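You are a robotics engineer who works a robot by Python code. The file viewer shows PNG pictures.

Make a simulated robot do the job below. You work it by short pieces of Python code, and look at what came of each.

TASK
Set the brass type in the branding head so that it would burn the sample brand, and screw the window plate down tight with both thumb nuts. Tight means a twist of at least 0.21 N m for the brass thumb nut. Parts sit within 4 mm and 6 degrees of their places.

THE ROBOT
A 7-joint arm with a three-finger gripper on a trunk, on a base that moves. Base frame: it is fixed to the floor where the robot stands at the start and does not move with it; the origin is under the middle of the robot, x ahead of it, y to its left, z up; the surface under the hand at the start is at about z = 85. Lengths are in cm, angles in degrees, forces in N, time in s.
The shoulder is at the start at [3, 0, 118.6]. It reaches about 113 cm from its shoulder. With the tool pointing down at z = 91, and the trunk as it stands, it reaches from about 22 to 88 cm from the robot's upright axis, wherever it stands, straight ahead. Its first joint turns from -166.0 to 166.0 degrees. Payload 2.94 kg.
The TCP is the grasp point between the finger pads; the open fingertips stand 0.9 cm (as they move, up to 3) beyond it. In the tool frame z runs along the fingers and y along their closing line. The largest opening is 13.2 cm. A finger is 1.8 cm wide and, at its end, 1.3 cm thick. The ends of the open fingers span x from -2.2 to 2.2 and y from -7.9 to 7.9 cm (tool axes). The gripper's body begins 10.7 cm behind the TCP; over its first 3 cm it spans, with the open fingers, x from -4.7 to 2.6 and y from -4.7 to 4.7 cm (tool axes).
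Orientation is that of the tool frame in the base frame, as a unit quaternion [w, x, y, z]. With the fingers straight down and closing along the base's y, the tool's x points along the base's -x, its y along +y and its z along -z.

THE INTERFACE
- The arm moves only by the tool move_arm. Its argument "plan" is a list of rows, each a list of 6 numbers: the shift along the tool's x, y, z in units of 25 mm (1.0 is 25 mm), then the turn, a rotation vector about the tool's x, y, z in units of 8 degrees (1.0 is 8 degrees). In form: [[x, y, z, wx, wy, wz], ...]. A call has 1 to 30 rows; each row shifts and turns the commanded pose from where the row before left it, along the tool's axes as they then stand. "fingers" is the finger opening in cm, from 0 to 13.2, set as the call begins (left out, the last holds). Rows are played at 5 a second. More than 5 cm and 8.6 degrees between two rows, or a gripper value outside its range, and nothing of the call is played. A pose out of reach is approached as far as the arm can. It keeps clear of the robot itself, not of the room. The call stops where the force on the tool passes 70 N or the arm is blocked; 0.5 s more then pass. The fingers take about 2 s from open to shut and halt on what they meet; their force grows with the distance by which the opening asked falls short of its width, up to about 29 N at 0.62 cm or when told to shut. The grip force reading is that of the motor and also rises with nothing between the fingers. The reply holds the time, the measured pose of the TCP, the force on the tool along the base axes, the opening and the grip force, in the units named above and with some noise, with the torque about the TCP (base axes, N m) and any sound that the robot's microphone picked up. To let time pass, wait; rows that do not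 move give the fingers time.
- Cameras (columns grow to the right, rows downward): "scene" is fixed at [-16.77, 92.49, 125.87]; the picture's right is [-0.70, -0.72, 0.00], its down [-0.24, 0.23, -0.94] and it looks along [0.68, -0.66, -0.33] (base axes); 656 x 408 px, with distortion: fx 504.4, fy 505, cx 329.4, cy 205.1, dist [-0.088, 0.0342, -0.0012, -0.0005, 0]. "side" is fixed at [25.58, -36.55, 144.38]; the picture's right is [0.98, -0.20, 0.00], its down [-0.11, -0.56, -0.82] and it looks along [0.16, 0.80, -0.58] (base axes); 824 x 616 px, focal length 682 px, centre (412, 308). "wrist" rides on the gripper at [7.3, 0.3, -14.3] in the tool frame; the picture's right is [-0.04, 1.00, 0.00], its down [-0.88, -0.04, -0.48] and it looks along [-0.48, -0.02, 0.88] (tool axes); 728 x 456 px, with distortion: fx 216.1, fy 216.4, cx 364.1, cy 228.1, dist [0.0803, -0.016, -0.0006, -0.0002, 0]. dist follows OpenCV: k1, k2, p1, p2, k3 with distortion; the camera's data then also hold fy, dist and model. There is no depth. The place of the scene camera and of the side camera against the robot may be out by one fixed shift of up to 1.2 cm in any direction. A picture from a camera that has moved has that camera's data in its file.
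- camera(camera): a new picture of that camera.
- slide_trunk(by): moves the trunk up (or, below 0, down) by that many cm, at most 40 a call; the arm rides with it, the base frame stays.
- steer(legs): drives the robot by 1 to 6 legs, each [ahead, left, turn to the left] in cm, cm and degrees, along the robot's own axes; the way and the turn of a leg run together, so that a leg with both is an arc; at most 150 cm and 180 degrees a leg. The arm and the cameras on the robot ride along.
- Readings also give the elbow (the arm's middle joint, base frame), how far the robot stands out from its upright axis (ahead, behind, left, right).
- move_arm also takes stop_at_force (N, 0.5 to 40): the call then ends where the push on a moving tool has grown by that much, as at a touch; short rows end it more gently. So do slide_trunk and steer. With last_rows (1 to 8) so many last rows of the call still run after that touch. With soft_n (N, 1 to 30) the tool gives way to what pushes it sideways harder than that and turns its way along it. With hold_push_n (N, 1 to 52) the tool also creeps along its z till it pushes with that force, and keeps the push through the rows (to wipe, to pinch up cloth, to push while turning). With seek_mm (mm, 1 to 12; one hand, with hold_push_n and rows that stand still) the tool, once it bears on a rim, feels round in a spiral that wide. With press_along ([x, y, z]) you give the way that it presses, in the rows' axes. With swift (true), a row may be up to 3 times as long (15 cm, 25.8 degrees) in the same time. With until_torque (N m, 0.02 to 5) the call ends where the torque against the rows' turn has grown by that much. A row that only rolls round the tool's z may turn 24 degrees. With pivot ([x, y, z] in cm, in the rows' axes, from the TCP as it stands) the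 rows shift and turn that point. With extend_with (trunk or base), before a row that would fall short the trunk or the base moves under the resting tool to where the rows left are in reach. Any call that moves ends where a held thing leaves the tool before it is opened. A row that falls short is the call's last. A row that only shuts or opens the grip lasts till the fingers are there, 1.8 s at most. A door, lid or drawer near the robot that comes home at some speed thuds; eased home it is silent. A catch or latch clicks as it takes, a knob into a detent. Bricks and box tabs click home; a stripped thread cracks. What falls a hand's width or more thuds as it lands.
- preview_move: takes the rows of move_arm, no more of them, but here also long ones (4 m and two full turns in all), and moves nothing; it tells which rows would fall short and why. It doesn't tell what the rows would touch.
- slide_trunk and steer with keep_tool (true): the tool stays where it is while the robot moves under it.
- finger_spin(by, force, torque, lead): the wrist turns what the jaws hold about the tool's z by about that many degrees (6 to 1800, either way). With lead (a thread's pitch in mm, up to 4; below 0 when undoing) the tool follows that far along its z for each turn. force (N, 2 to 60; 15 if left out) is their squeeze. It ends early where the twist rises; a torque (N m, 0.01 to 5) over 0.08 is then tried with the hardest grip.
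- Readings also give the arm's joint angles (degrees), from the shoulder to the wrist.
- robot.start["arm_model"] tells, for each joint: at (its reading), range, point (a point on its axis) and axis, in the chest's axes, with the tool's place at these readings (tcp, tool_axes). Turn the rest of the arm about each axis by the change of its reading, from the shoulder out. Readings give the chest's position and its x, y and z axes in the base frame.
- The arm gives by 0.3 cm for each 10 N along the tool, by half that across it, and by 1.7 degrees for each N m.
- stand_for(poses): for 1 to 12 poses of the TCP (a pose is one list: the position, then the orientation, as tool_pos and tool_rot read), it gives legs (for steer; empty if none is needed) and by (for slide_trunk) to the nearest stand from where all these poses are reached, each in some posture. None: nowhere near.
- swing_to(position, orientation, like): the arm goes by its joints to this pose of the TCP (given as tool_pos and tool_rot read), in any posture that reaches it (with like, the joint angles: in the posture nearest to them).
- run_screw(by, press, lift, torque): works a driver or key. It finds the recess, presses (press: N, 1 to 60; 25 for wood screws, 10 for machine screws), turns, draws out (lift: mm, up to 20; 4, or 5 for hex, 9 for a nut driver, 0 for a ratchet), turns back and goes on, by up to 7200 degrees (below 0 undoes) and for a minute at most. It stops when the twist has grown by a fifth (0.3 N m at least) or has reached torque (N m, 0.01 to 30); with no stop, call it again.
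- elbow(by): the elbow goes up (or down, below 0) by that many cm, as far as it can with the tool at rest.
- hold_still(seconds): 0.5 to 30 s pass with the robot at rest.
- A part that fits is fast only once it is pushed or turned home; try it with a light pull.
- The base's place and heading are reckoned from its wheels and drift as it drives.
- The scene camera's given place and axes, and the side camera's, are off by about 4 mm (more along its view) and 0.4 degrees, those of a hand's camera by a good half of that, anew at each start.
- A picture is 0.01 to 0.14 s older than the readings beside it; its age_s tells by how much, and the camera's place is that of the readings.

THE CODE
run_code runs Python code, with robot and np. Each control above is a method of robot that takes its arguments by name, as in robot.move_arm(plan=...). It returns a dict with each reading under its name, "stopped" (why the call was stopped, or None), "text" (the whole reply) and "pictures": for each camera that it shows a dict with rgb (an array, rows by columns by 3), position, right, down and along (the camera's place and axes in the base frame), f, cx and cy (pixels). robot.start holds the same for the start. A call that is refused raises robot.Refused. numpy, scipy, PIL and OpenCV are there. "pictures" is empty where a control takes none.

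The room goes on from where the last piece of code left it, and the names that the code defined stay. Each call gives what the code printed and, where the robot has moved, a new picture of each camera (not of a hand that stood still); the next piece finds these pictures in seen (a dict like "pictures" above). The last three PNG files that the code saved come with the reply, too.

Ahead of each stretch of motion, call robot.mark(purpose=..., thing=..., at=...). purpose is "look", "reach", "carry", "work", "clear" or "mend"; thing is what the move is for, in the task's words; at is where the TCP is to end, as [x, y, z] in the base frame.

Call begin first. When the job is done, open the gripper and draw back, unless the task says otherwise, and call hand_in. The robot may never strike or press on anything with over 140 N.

Request:
begin()

```text
The code runs in /workdir/runs/start0.
time_s: 0.0
tool_pos: [47.92, 13.87, 117.13]
tool_rot: [-0.001, 0.0, 1.0, -0.001]
contact_force: [-0.1, -0.3, -0.1]
ft_torque: [0.0, -0.01, 0.0]
gripper_width: 13.21
gripper_force: 0.0
joint angles: [-17.1, -0.8, 14.1, 107.4, 0.0, 59.1, 17.1]
elbow: [11.72, 2.53, 161.89]
trunk travel left (down, up): [-25.0, 29.0]
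robot x, y, heading: [0.19, -0.38, -0.1]
stands out: [53.8, 27.0, 31.5, 27.0]
chest position: [0.28, 0.3, 118.61]
chest axes: [[1.0, 0.0, -0.0033], [0.0, 1.0, -0.0018], [0.0033, 0.0018, 1.0]]
at 0 s; pictures: scene, wrist, side
```

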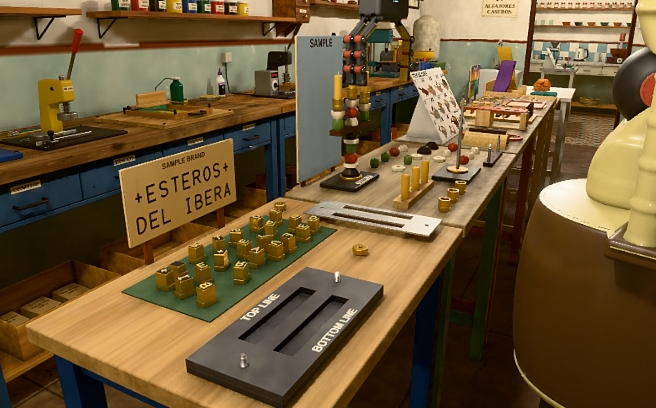

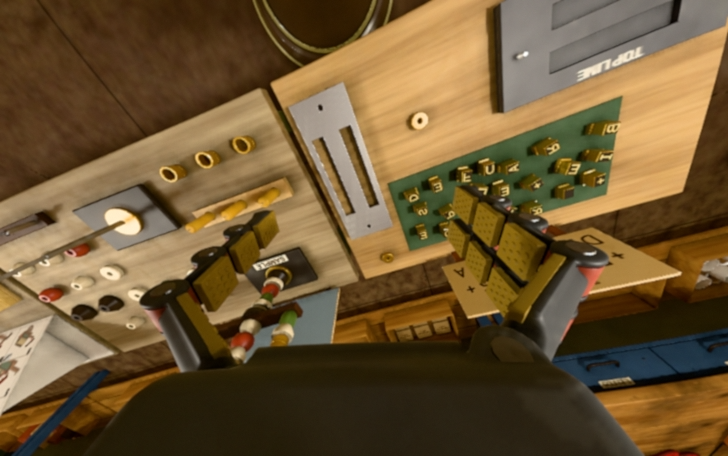

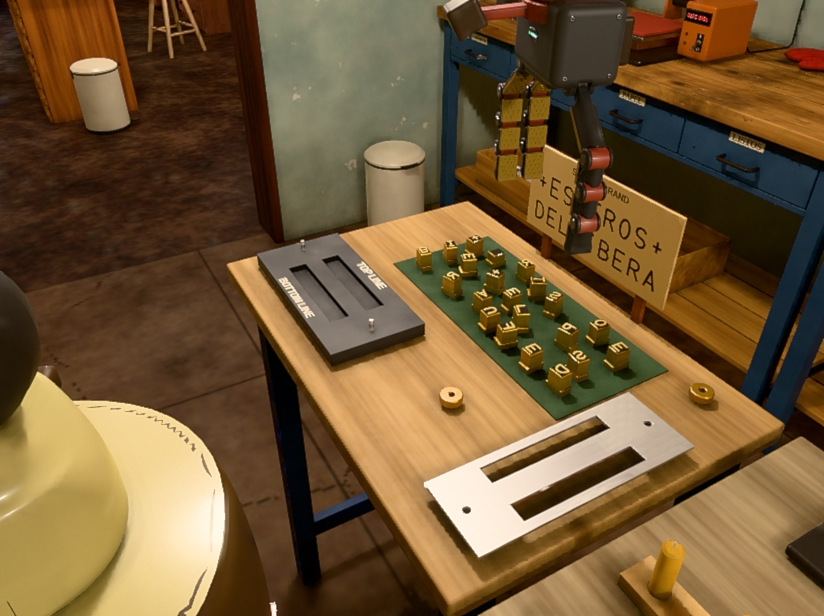

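```python
import cv2, json
from PIL import Image
S=robot.start
print(S.keys())
for k,v in S['pictures'].items():
    print(k,{a:(b if a!='rgb' else b.shape) for a,b in v.items()})
print(S['arm_model'])
print(S['text'])
def crop(p,box,s,name):
    im=Image.fromarray(p['rgb']).crop(box)
    im=im.resize((int(im.width*s),int(im.height*s)),Image.LANCZOS); im.save(name)
P=S['pictures']
crop(P['side'],(380,210,700,430),4,'a.png')
crop(P['scene'],(100,130,400,408),4,'b.png')
crop(P['wrist'],(370,70,640,260),5,'c.png')
```

```text
dict_keys(['stopped', 'text', 'time_s', 'tool_pos', 'tool_rot', 'contact_force', 'ft_torque', 'gripper_width', 'gripper_force', 'joint angles', 'elbow', 'trunk travel left (down, up)', 'robot x, y, heading', 'stands out', 'chest position', 'chest axes', 'pictures', 'arm_model'])
scene {'position': array([-16.77,  92.49, 125.87]), 'right': array([-0.6978, -0.7163,  0.    ]), 'down': array([-0.238 ,  0.2319, -0.9432]), 'along': array([ 0.6756, -0.6581, -0.3323]), 'f': 504.4, 'cx': 329.4, 'cy': 205.1, 'fy': 505.0, 'dist': array([-0.088 ,  0.0342, -0.0012, -0.0005,  0.    ]), 'model': 'radial', 'age_s': 0.058, 'rgb': (408, 656, 3)}
wrist {'position': array([ 40.53,  14.19, 131.46]), 'right': array([ 0.043 ,  0.9991, -0.0019]), 'down': array([ 0.8797, -0.037 ,  0.4741]), 'along': array([ 0.4736, -0.022 , -0.8805]), 'f': 216.1, 'cx': 364.1, 'cy': 228.1, 'fy': 216.4, 'dist': array([ 0.0803, -0.016 , -0.0006, -0.0002,  0.    ]), 'model': 'radial', 'age_s': 0.047, 'rgb': (456, 728, 3)}
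side {'position': array([ 25.58, -36.55, 144.38]), 'right': array([ 0.9805, -0.1964,  0.    ]), 'down': array([-0.1131, -0.5648, -0.8174]), 'along': array([ 0.1605,  0.8015, -0.5761]), 'f': 681.8, 'cx': 412.0, 'cy': 308.0, 'age_s': 0.063, 'rgb': (616, 824, 3)}
{'at': [-17.11, -0.77, 14.13, 107.42, 0.01, 59.09, 17.11], 'range': [[-164.0, 164.0], [-84.0, 118.0], [-26.0, 95.0], [2.0, 147.0], [-164.0, 164.0], [-115.0, 115.0], [-172.0, 172.0]], 'point': [[2.67, -0.19, -17.68], [2.61, -0.22, 0.12], [2.25, -0.35, 22.47], [10.98, 2.32, 43.3], [23.87, 6.3, 40.16], [46.97, 13.42, 25.89], [47.01, 13.44, 18.89]], 'axis': [[0.0033, 0.0018, -1.0], [-0.2943, 0.9557, 0.0008], [-0.2943, 0.9557, 0.0008], [-0.2943, 0.9557, 0.0008], [0.8228, 0.2538, -0.5085], [-0.2942, 0.9557, 0.0009], [0.0055, 0.0026, -1.0]], 'slides': [False, False, False, False, False, False, False], 'tcp': [47.12, 13.49, -0.91], 'tool_axes': [[-1.0, 0.0, -0.0055], [-0.0001, 1.0, 0.0026], [0.0055, 0.0026, -1.0]]}
time_s: 0.0
tool_pos: [47.92, 13.87, 117.13]
tool_rot: [-0.001, 0.0, 1.0, -0.001]
contact_force: [-0.1, -0.3, -0.1]
ft_torque: [0.0, -0.01, 0.0]
gripper_width: 13.21
gripper_force: 0.0
joint angles: [-17.1, -0.8, 14.1, 107.4, 0.0, 59.1, 17.1]
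elbow: [11.72, 2.53, 161.89]
trunk travel left (down, up): [-25.0, 29.0]
robot x, y, heading: [0.19, -0.38, -0.1]
stands out: [53.8, 27.0, 31.5, 27.0]
chest position: [0.28, 0.3, 118.61]
chest axes: [[1.0, 0.0, -0.0033], [0.0, 1.0, -0.0018], [0.0033, 0.0018, 1.0]]
at 0 s; pictures: a.png, b.png, c.png
```

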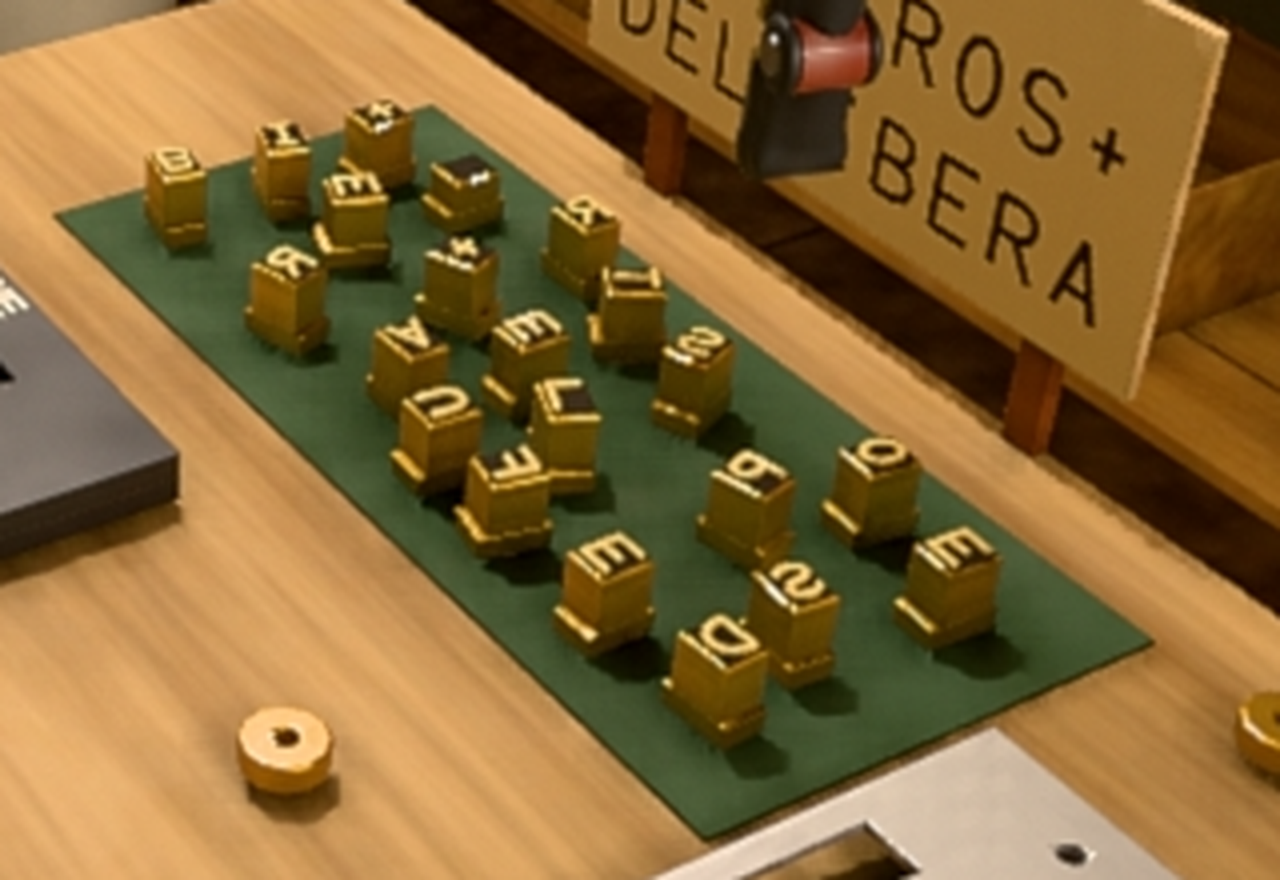

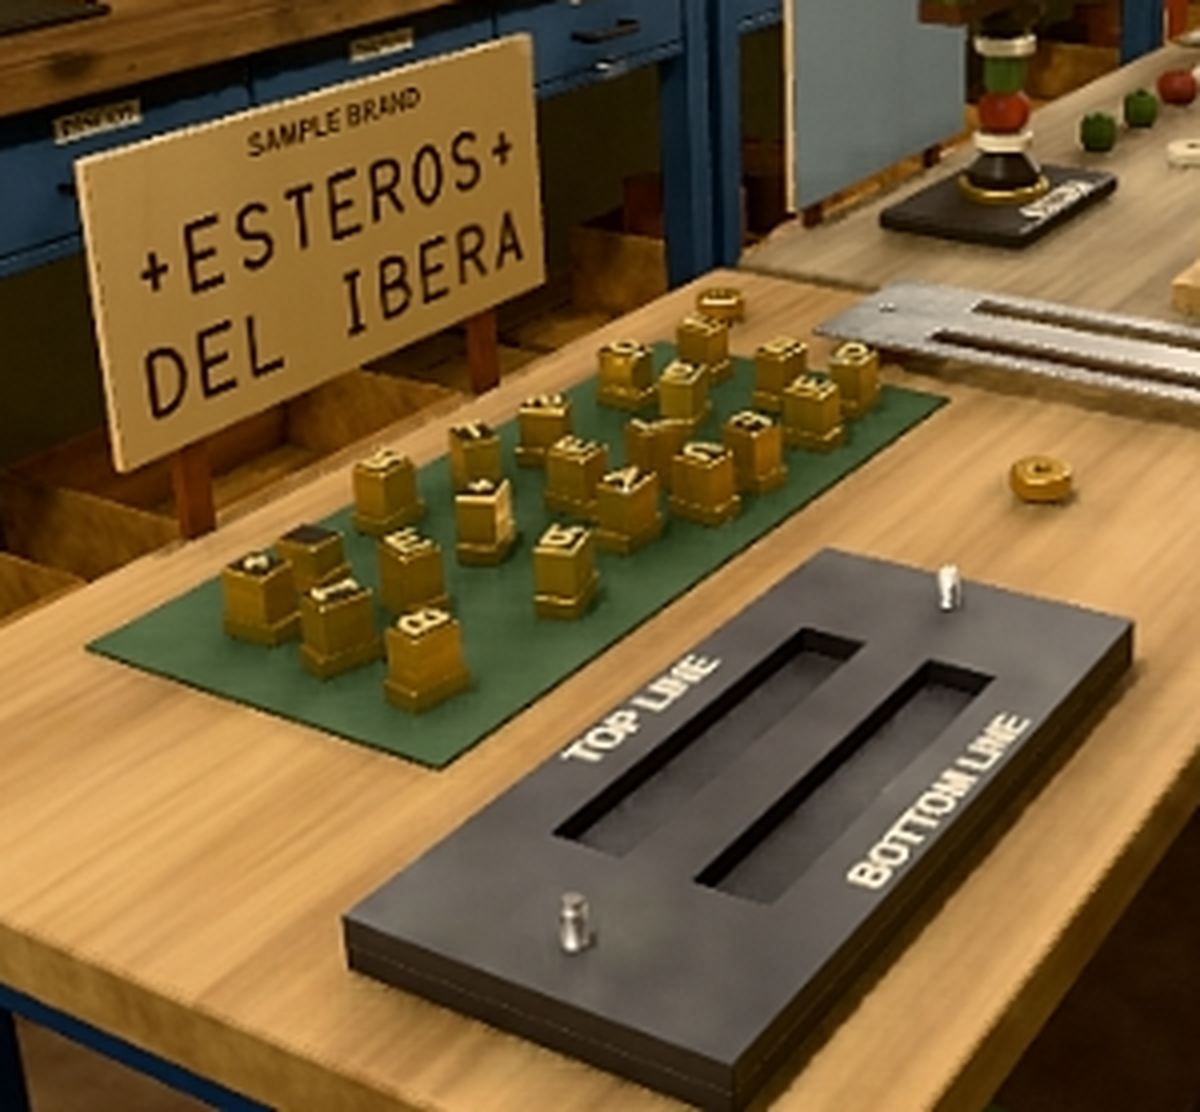

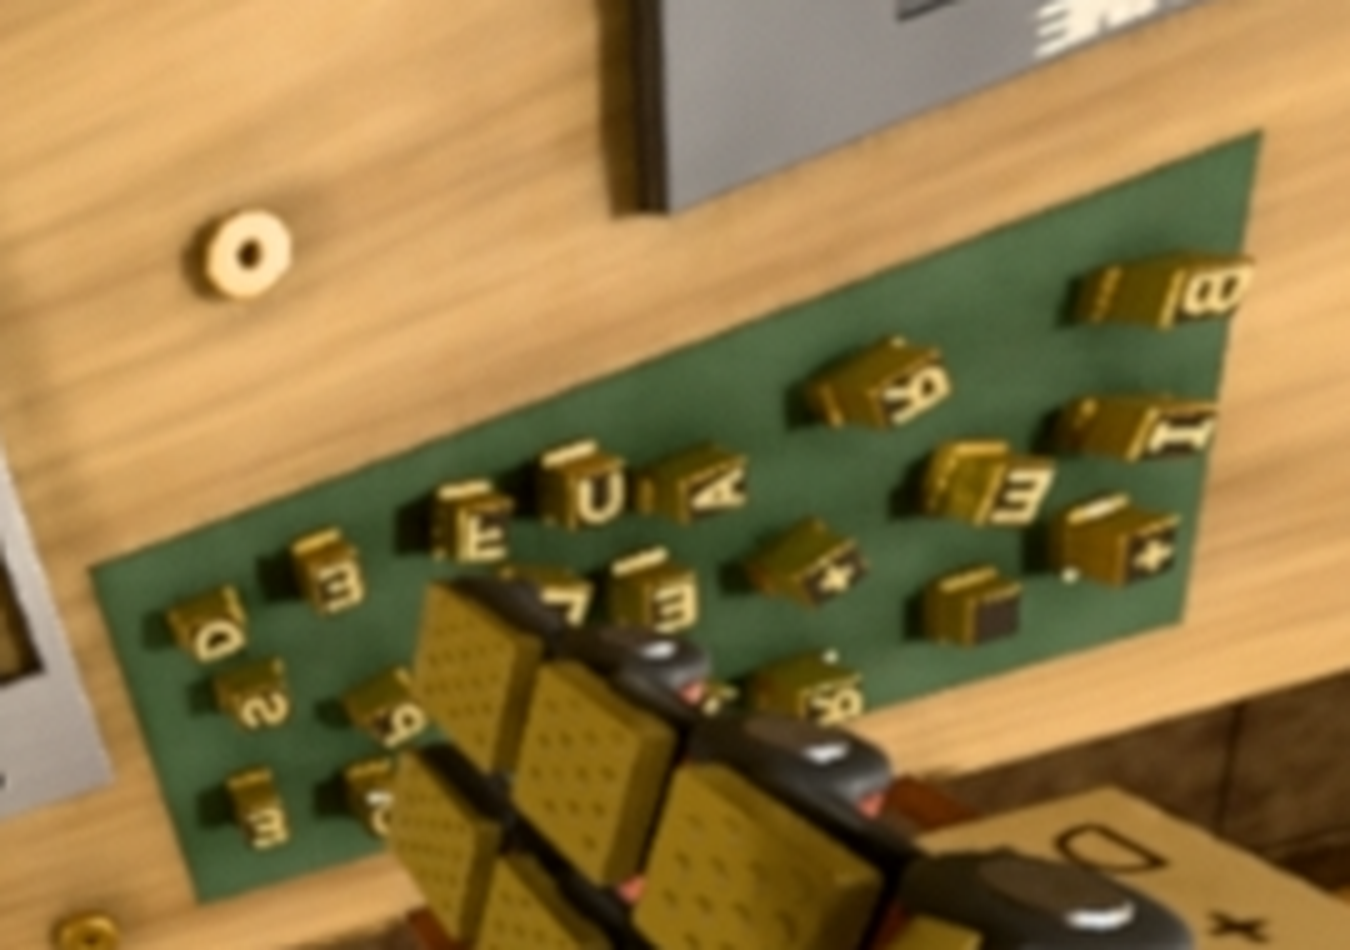

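```python
from scipy.spatial.transform import Rotation as Rot
from PIL import ImageDraw
def grab(cam,n=4):
    ims=[];rs=[]
    for i in range(n):
        r=robot.camera(camera=cam); p=r['pictures'][cam]; ims.append(p['rgb'].astype(np.float32)); rs.append(r)
    p=dict(p); p['rgb']=np.clip(np.mean(ims,0)+.5,0,255).astype(np.uint8); p['rs']=rs
    return p
A={c:grab(c,6) for c in ['side','scene','wrist']}
for r in A['wrist']['rs']:
    print({k:v for k,v in r.items() if k not in('pictures','text')}); p=r['pictures']['wrist']; print(p['position'],p['along'])
def cropg(p,box,s,name,step=10,pts=None):
    rgb=p['rgb'] if isinstance(p,dict) else p
    x0,y0,x1,y1=box
    im=Image.fromarray(rgb).crop(box); im=im.resize((int(im.width*s),int(im.height*s)),Image.BICUBIC)
    d=ImageDraw.Draw(im)
    if step:
        for x in range((x0//step+1)*step,x1,step):
            X=(x-x0+.5)*s; d.line([(X,0),(X,6)],fill=(0,255,255)); d.text((X-8,8),str(x),fill=(0,255,255))
        for y in range((y0//step+1)*step,y1,step):
            Y=(y-y0+.5)*s; d.line([(0,Y),(6,Y)],fill=(0,255,255)); d.text((8,Y-5),str(y),fill=(0,255,255))
    if pts is not None:
        for u,v in pts:
            X=(u-x0+.5)*s;Y=(v-y0+.5)*s; d.ellipse([X-2,Y-2,X+2,Y+2],fill=(255,0,0))
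    im.save(name)
cropg(A['side'],(240,220,440,380),6,'a.png')
cropg(A['side'],(410,370,730,570),4,'b.png')
cropg(A['wrist'],(470,0,728,130),5,'c.png')
```

```text
{'stopped': None, 'taken': ''}
[ 40.53  14.19 131.46] [ 0.4736 -0.022  -0.8805]
{'stopped': None, 'taken': ''}
[ 40.53  14.19 131.46] [ 0.4736 -0.022  -0.8805]
{'stopped': None, 'taken': ''}
[ 40.53  14.19 131.46] [ 0.4736 -0.022  -0.8805]
{'stopped': None, 'taken': ''}
[ 40.53  14.19 131.46] [ 0.4736 -0.022  -0.8805]
{'stopped': None, 'taken': ''}
[ 40.53  14.19 131.46] [ 0.4736 -0.022  -0.8805]
{'stopped': None, 'taken': ''}
[ 40.53  14.19 131.46] [ 0.4736 -0.022  -0.8805]
at 0 s; pictures: a.png, b.png, c.png
```

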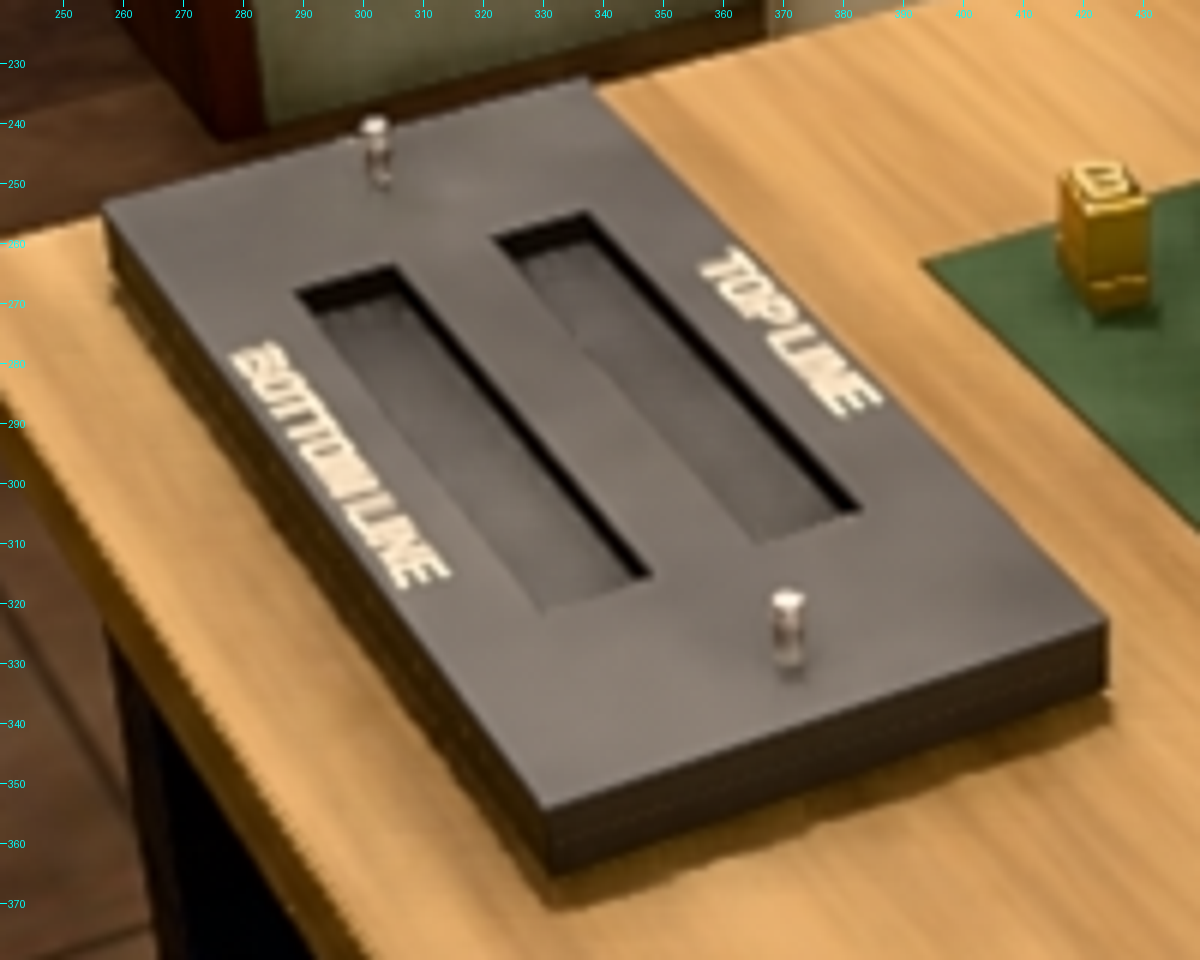

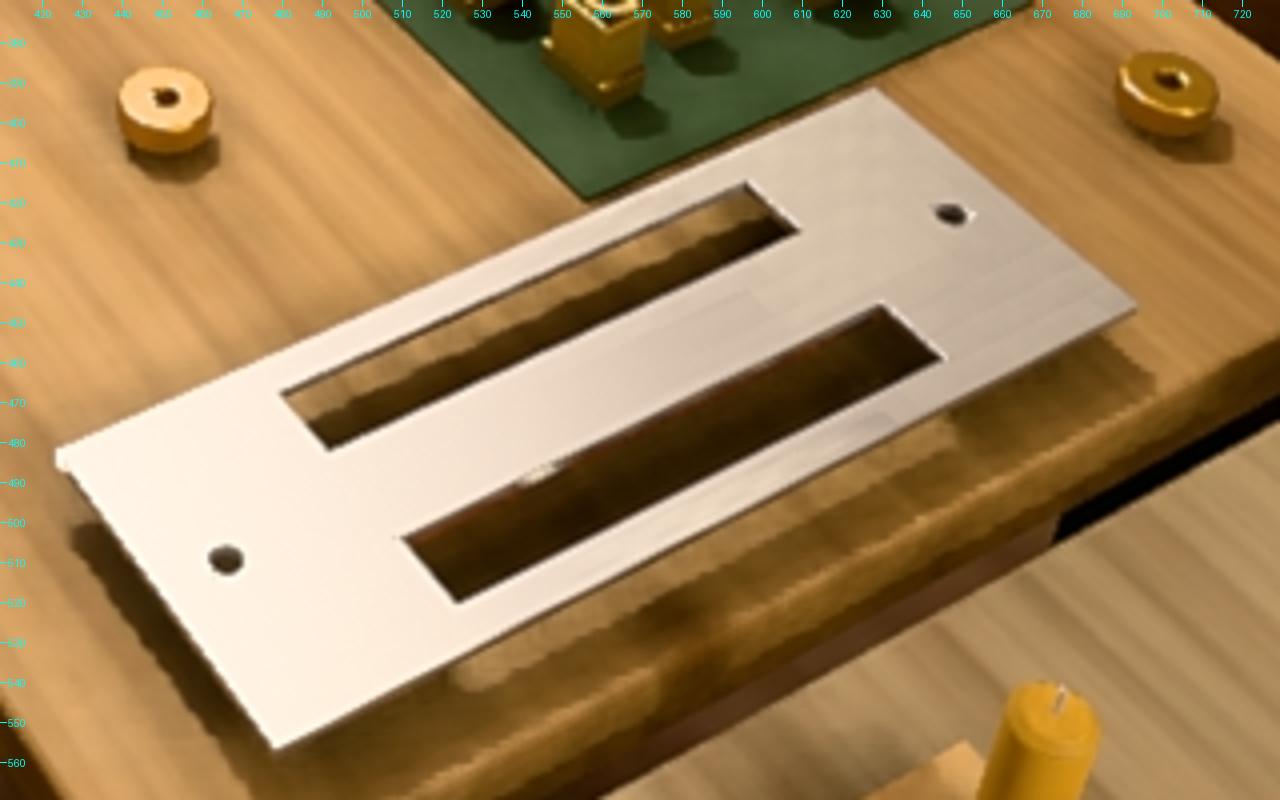

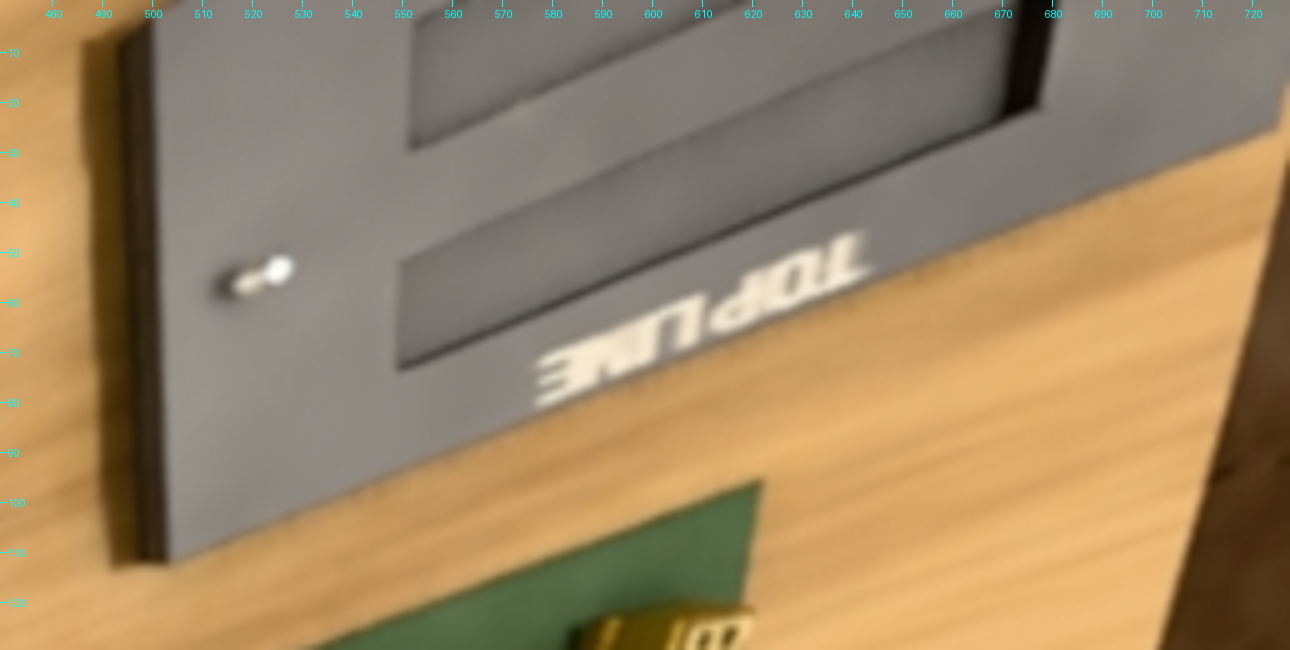

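```python
cropg(A['scene'],(175,255,395,408),6,'a.png')
cropg(A['scene'],(260,185,460,265),7,'b.png')
cropg(A['wrist'],(270,70,450,280),5,'c.png')
```

```text
at 0 s; pictures: a.png, b.png, c.png
```

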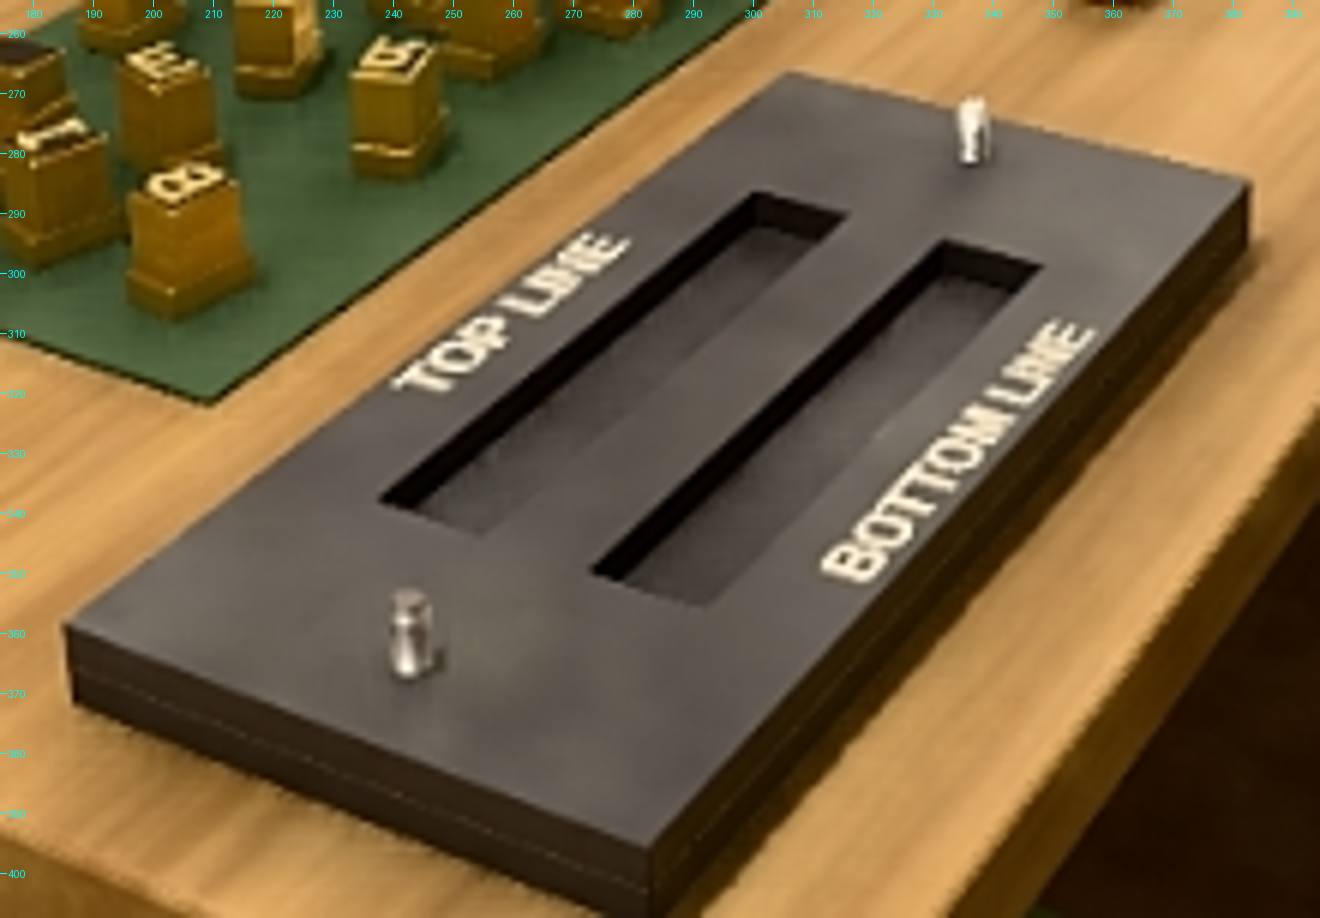

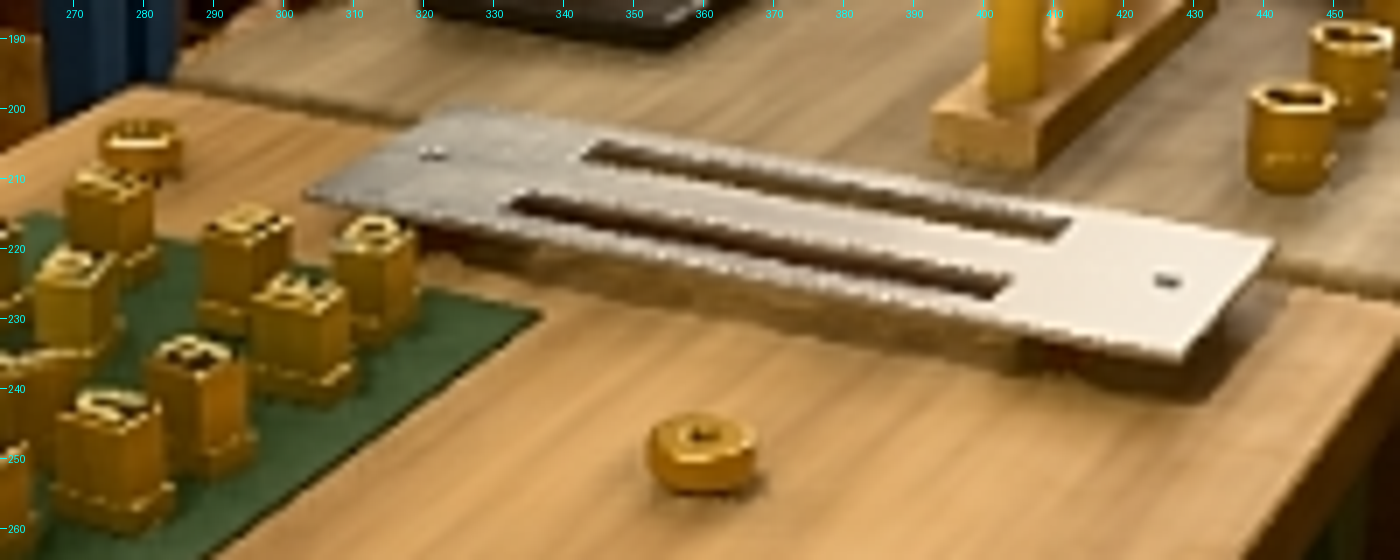

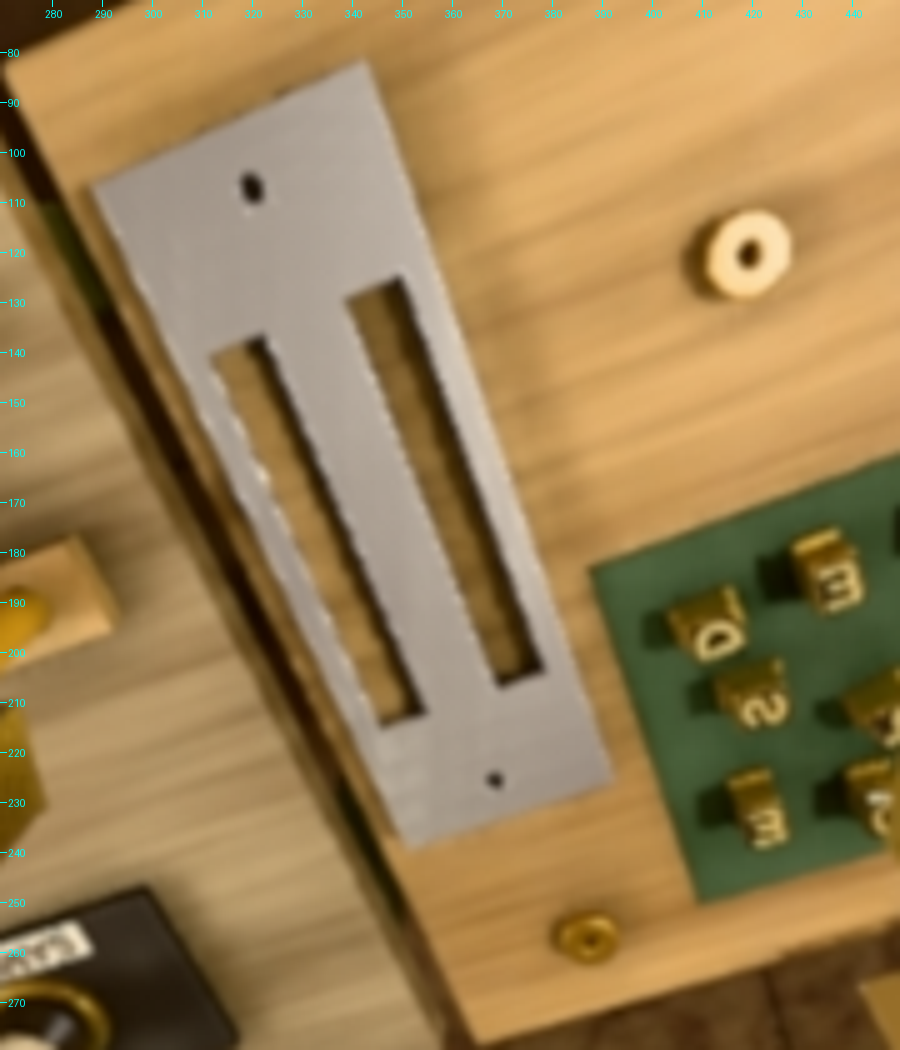

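```python
from scipy.optimize import least_squares
def camR(p): return np.array([p['right'],p['down'],p['along']],float)  # rows
def mkcam(p):
    R=camR(p); U,_,Vt=np.linalg.svd(R); R=U@Vt
    return dict(C=np.array(p['position'],float),R=R,K=np.array([[p['f'],0,p['cx']],[0,p.get('fy',p['f']),p['cy']],[0,0,1]]),D=np.array(p.get('dist',np.zeros(5)),float),rgb=p['rgb'])
PO=-0.5  # pixel-centre convention offset
def proj(c,X):
    X=np.atleast_2d(X); Y=(X-c['C'])@c['R'].T; x=Y[:,0]/Y[:,2]; y=Y[:,1]/Y[:,2]
    k1,k2,p1,p2,k3=c['D']; r2=x*x+y*y; f=1+k1*r2+k2*r2**2+k3*r2**3
    xd=x*f+2*p1*x*y+p2*(r2+2*x*x); yd=y*f+p1*(r2+2*y*y)+2*p2*x*y
    return np.c_[c['K'][0,0]*xd+c['K'][0,2]+PO,c['K'][1,1]*yd+c['K'][1,2]+PO]
def ray(c,uv):
    uv=np.atleast_2d(np.array(uv,float))-PO
    n=cv2.undistortPointsIter(uv.reshape(-1,1,2),c['K'],c['D'],None,None,(3,100,1e-10)).reshape(-1,2)
    d=np.c_[n,np.ones(len(n))]@c['R']; return d/np.linalg.norm(d,axis=1)[:,None]
def onz(c,uv,z):
    d=ray(c,uv); return c['C']+d*((z-c['C'][2])/d[:,2])[:,None]
def tri(obs):
    M=np.zeros((3,3));b=np.zeros(3)
    for c,uv in obs:
        d=ray(c,uv)[0]; Q=np.eye(3)-np.outer(d,d); M+=Q;b+=Q@c['C']
    return np.linalg.solve(M,b)
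def cv_(o,s,d): return {k:(o[0]+v[0]/s-.5,o[1]+v[1]/s-.5) for k,v in d.items()}
O={'side':{},'scene':{},'wrist':{}}
O['side'].update(cv_((240,220),6,dict(hBp=(102,203),hTp=(586,77),hTm=(1108,617),hBm=(546,812),tBp=(492,235),tTp=(587,209),tTm=(865,511),tBm=(762,546),bBp=(293,291),bTp=(394,263),bTm=(655,576),bBm=(545,613),sp=(375,123),sm=(788,598),mNp=(918,261))))
O['scene'].update(cv_((175,255),6,dict(hTp=(62,624),hBp=(652,850),hBm=(1253,182),hTm=(789,70),tTp=(376,501),tBp=(484,538),tTm=(755,190),tBm=(852,213),bTp=(587,572),bBp=(706,608),bTm=(942,238),bBm=(1046,265),sp=(410,598),sm=(972,102),mNp=(209,404))))
O['wrist'].update(cv_((470,0),5,dict(hTm=(168,566),hTp=(1279,128),tTm=(397,373),tBm=(400,263),tTp=(1040,108),bTm=(408,153),sm=(279,268),mNp=(763,479))))
O['side'].update(cv_((410,370),4,dict(pNp=(55,448),pFp=(875,87),pFm=(1138,308),pNm=(274,749),hN=(226,559),hF=(951,214),n1=(166,96),n2=(1169,79),mNm=(587,200))))
O['scene'].update(cv_((260,185),7,dict(pNp=(1182,358),pNm=(1277,240),pFp=(302,192),pFm=(455,105),hN=(1167,281),hF=(432,154),n1=(703,434),n2=(140,133),mNm=(543,315))))
O['wrist'].update(cv_((270,70),5,dict(pNp=(366,58),pNm=(91,187),pFp=(614,779),pFm=(408,850),hN=(252,188),hF=(494,780),n1=(750,253),n2=(591,940),mNm=(589,568),mFm=(698,903))))
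O['side'].update(cv_((380,210),4,dict(mFm=(1153,641),mFp=(430,104))))
O['scene'].update(cv_((100,130),4,dict(mFp=(85,648))))
O['wrist'].update(cv_((370,70),5,dict(mFp=(1182,624))))
C0={k:mkcam(A[k]) for k in A}
names=sorted(set().union(*[set(o) for o in O.values()]))
X0=np.array([tri([(C0[k],O[k][n]) for k in O if n in O[k]]) for n in names])
def pert(c,v):
    c=dict(c); c['C']=c['C']+v[:3]; c['R']=c['R']@Rot.from_rotvec(np.radians(v[3:6])).as_matrix().T; return c
def unpack(v):
    sh=v[18:21]
    cs={'side':pert(C0['side'],v[0:6]+np.r_[sh,0,0,0]),'scene':pert(C0['scene'],v[6:12]+np.r_[sh,0,0,0]),'wrist':pert(C0['wrist'],v[12:18])}
    return cs,v[21:].reshape(-1,3)
def res(v):
    cs,X=unpack(v); r=[]
    for k in O:
        idx=[names.index(n) for n in O[k]]; r.append(((proj(cs[k],X[idx])-np.array(list(O[k].values())))/.4).ravel())
    r.append(v[:21]/np.array([.4]*3+[.3]*3+[.4]*3+[.3]*3+[.2]*3+[.2]*3+[.6]*3))
    for grp in (['hBp','hTp','hTm','hBm','tBp','tTp','tTm','tBm','bBp','bTp','bTm','bBm'],['mNp','mNm','mFm','mFp'],['pNp','pFp','pFm','pNm','hN','hF']):
        z=X[[names.index(n) for n in grp],2]; r.append((z-z.mean())/.02)
    return np.concatenate(r)
s=least_squares(res,np.r_[np.zeros(21),X0.ravel()]); C1,X1=unpack(s.x)
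np.set_printoptions(precision=2,suppress=True,linewidth=160)
print(s.x[:21],np.sqrt(np.mean(s.fun**2)))
W=dict(zip(names,X1))
for n in names: print(n,W[n])
d=lambda a,b:np.linalg.norm(W[a]-W[b]).round(2)
print('head',d('hBp','hBm'),d('hTp','hTm'),d('hBp','hTp'),d('hBm','hTm'))
print('slots',d('tBp','tBm'),d('tTp','tTm'),d('bBp','bBm'),d('bTp','bTm'),d('tBp','tTp'),d('tBm','tTm'),d('bBp','bTp'),d('bBm','bTm'),d('tTp','bTp'),d('tTm','bTm'))
print('studs',d('sp','sm'),d('hN','hF'),'plate',d('pNp','pFp'),d('pNm','pFm'),d('pNp','pNm'),d('pFp','pFm'))
```

```text
[ 0.15 -0.14 -0.06  0.15  0.05  0.04 -0.13 -0.16 -0.09 -0.55 -0.17 -0.18 -0.01  0.07  0.04 -0.07 -0.14 -0.06  0.06 -0.66 -0.34] 0.5018398737694059
bBm [29.7  41.52 86.79]
bBp [24.61 57.29 86.79]
bTm [32.48 42.48 86.79]
bTp [27.35 58.28 86.79]
hBm [28.97 34.11 86.78]
hBp [19.61 62.94 86.79]
hF [64.41 14.24 86.5 ]
hN [40.16  6.35 86.51]
hTm [42.74 38.65 86.79]
hTp [33.45 67.48 86.79]
mFm [73.02 24.54 84.71]
mFp [59.9  64.84 84.72]
mNm [54.95 18.63 84.71]
mNp [41.73 58.92 84.71]
n1 [43.03 24.32 86.07]
n2 [74.33 18.89 85.95]
pFm [67.91  9.79 86.49]
pFp [64.69 19.85 86.5 ]
pNm [39.88  0.7  86.5 ]
pNp [36.59 10.79 86.5 ]
sm [35.13 38.7  88.48]
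sp [27.25 62.91 88.47]
tBm [35.09 43.25 86.79]
tBp [29.99 59.12 86.79]
tTm [37.84 44.23 86.79]
tTp [32.72 60.04 86.79]
head 30.31 30.29 14.56 14.5
slots 16.67 16.63 16.58 16.61 2.88 2.92 2.92 2.95 5.65 5.64
studs 25.45 25.5 plate 29.53 29.47 10.61 10.55
at 0 s; pictures: none, as the robot has not moved
```

```python
ang=np.degrees(np.arctan2(*(W['sp']-W['sm'])[1::-1]))-90
HC=np.mean([W[k] for k in ['tBp','tTp','tTm','tBm','bBp','bTp','bTm','bBm']],0); print(ang,HC,(W['sp']+W['sm'])/2)
def dirv(a): return np.array([np.cos(np.radians(a)),np.sin(np.radians(a)),0])
def ortho(c,ctr,z,w,h,ppc,a=0):
    # up in picture = dirv(a); right = dirv(a-90)
    xs=(np.arange(int(w*ppc))+.5)/ppc-w/2; ys=(np.arange(int(h*ppc))+.5)/ppc-h/2
    gx,gy=np.meshgrid(xs,ys); X=np.array([ctr[0],ctr[1],z])+gx.reshape(-1,1)*dirv(a-90)-gy.reshape(-1,1)*dirv(a)
    uv=proj(c,X).astype(np.float32).reshape(gx.shape+(2,))
    return cv2.remap(c['rgb'],uv[...,0],uv[...,1],cv2.INTER_CUBIC)
oB=[(C1['side'],(380+175/4-.5,210+162/4-.5)),(C1['scene'],(100+424/4-.5,130+622/4-.5)),(C1['wrist'],(370+1213/5-.5,70+290/5-.5))]
print(tri(oB))
oD=[(C1['side'],(380+727/4-.5,210+635/4-.5)),(C1['wrist'],(370+220/5-.5,70+637/5-.5))]
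print(tri(oD))
MC=np.mean([W[k] for k in ['mNp','mNm','mFm','mFp']],0)
ZT=tri(oB)[2]
for n,k in zip('abc',['side','wrist','scene']):
    Image.fromarray(ortho(C1[k],MC,ZT,44,20,36,ang)).save(n+'.png')
print(MC)
```

```text
18.026037361517112 [31.22 50.78 86.79] [31.19 50.8  88.48]
[46.37 56.41 88.16]
[57.18 23.92 88.12]
[57.4  41.73 84.71]
at 0 s; pictures: a.png, b.png, c.png
```

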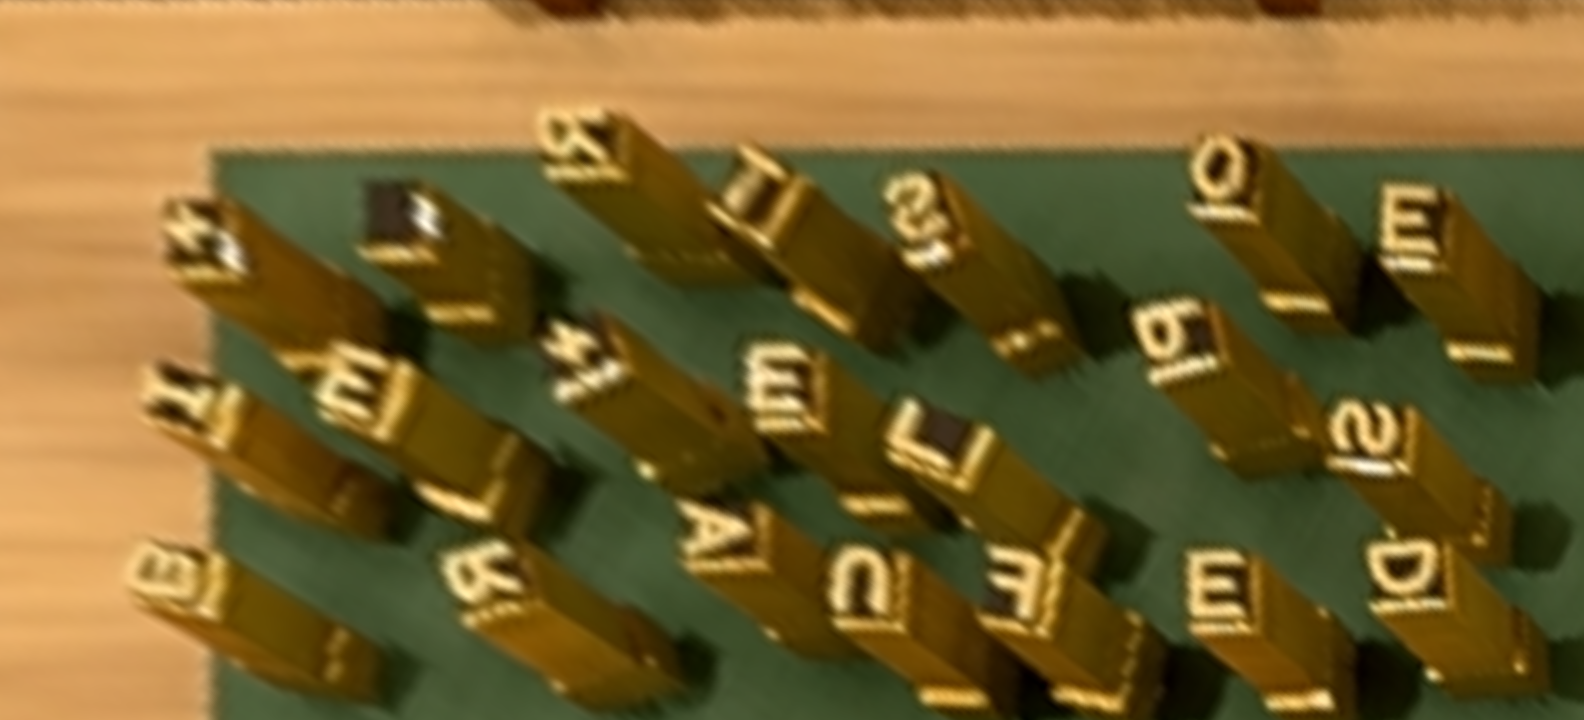

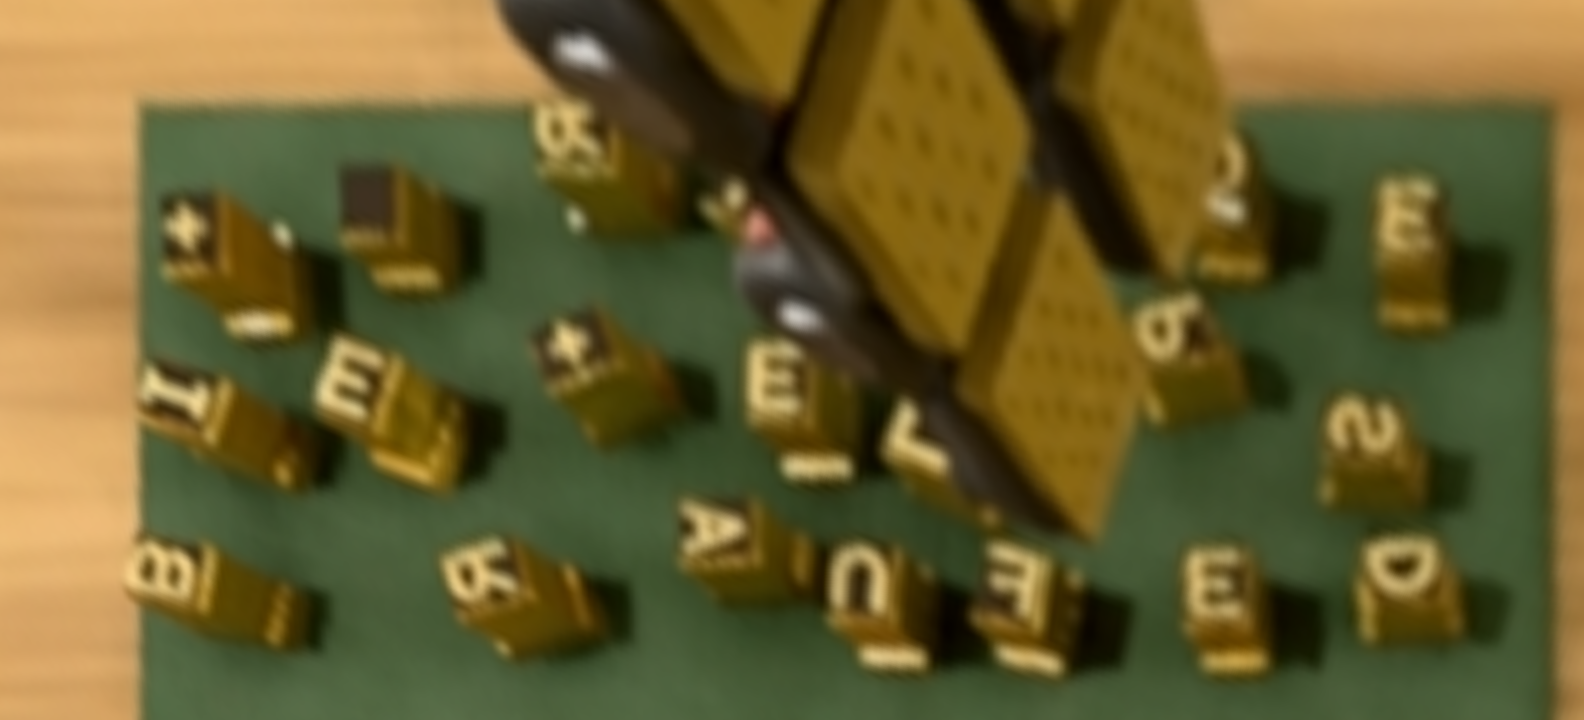

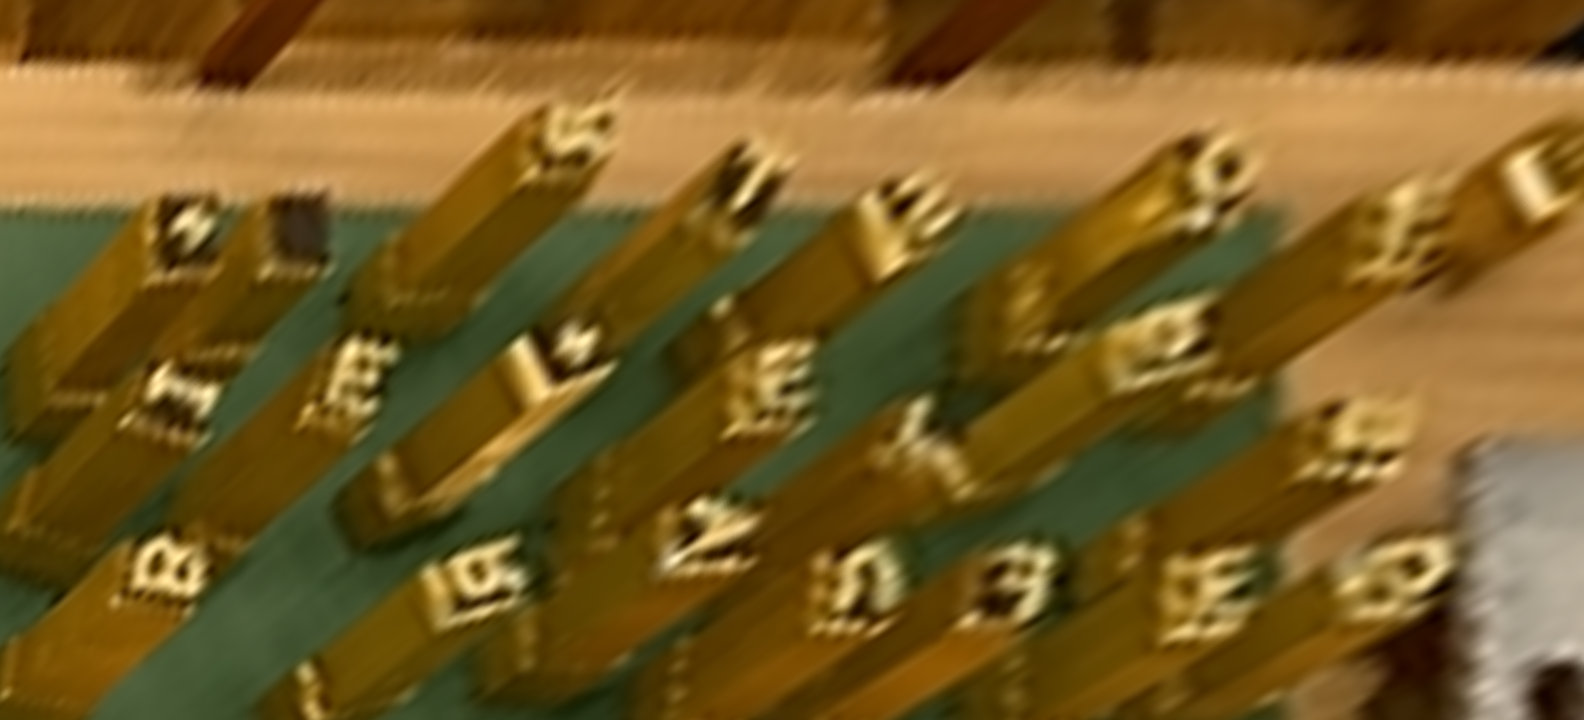

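```python
cropg(A['side'],(430,0,710,320),4,'a.png')
cropg(A['scene'],(310,0,430,200),5,'b.png')
cropg(A['scene'],(110,130,250,275),7,'c.png')
```

```text
at 0 s; pictures: a.png, b.png, c.png
```

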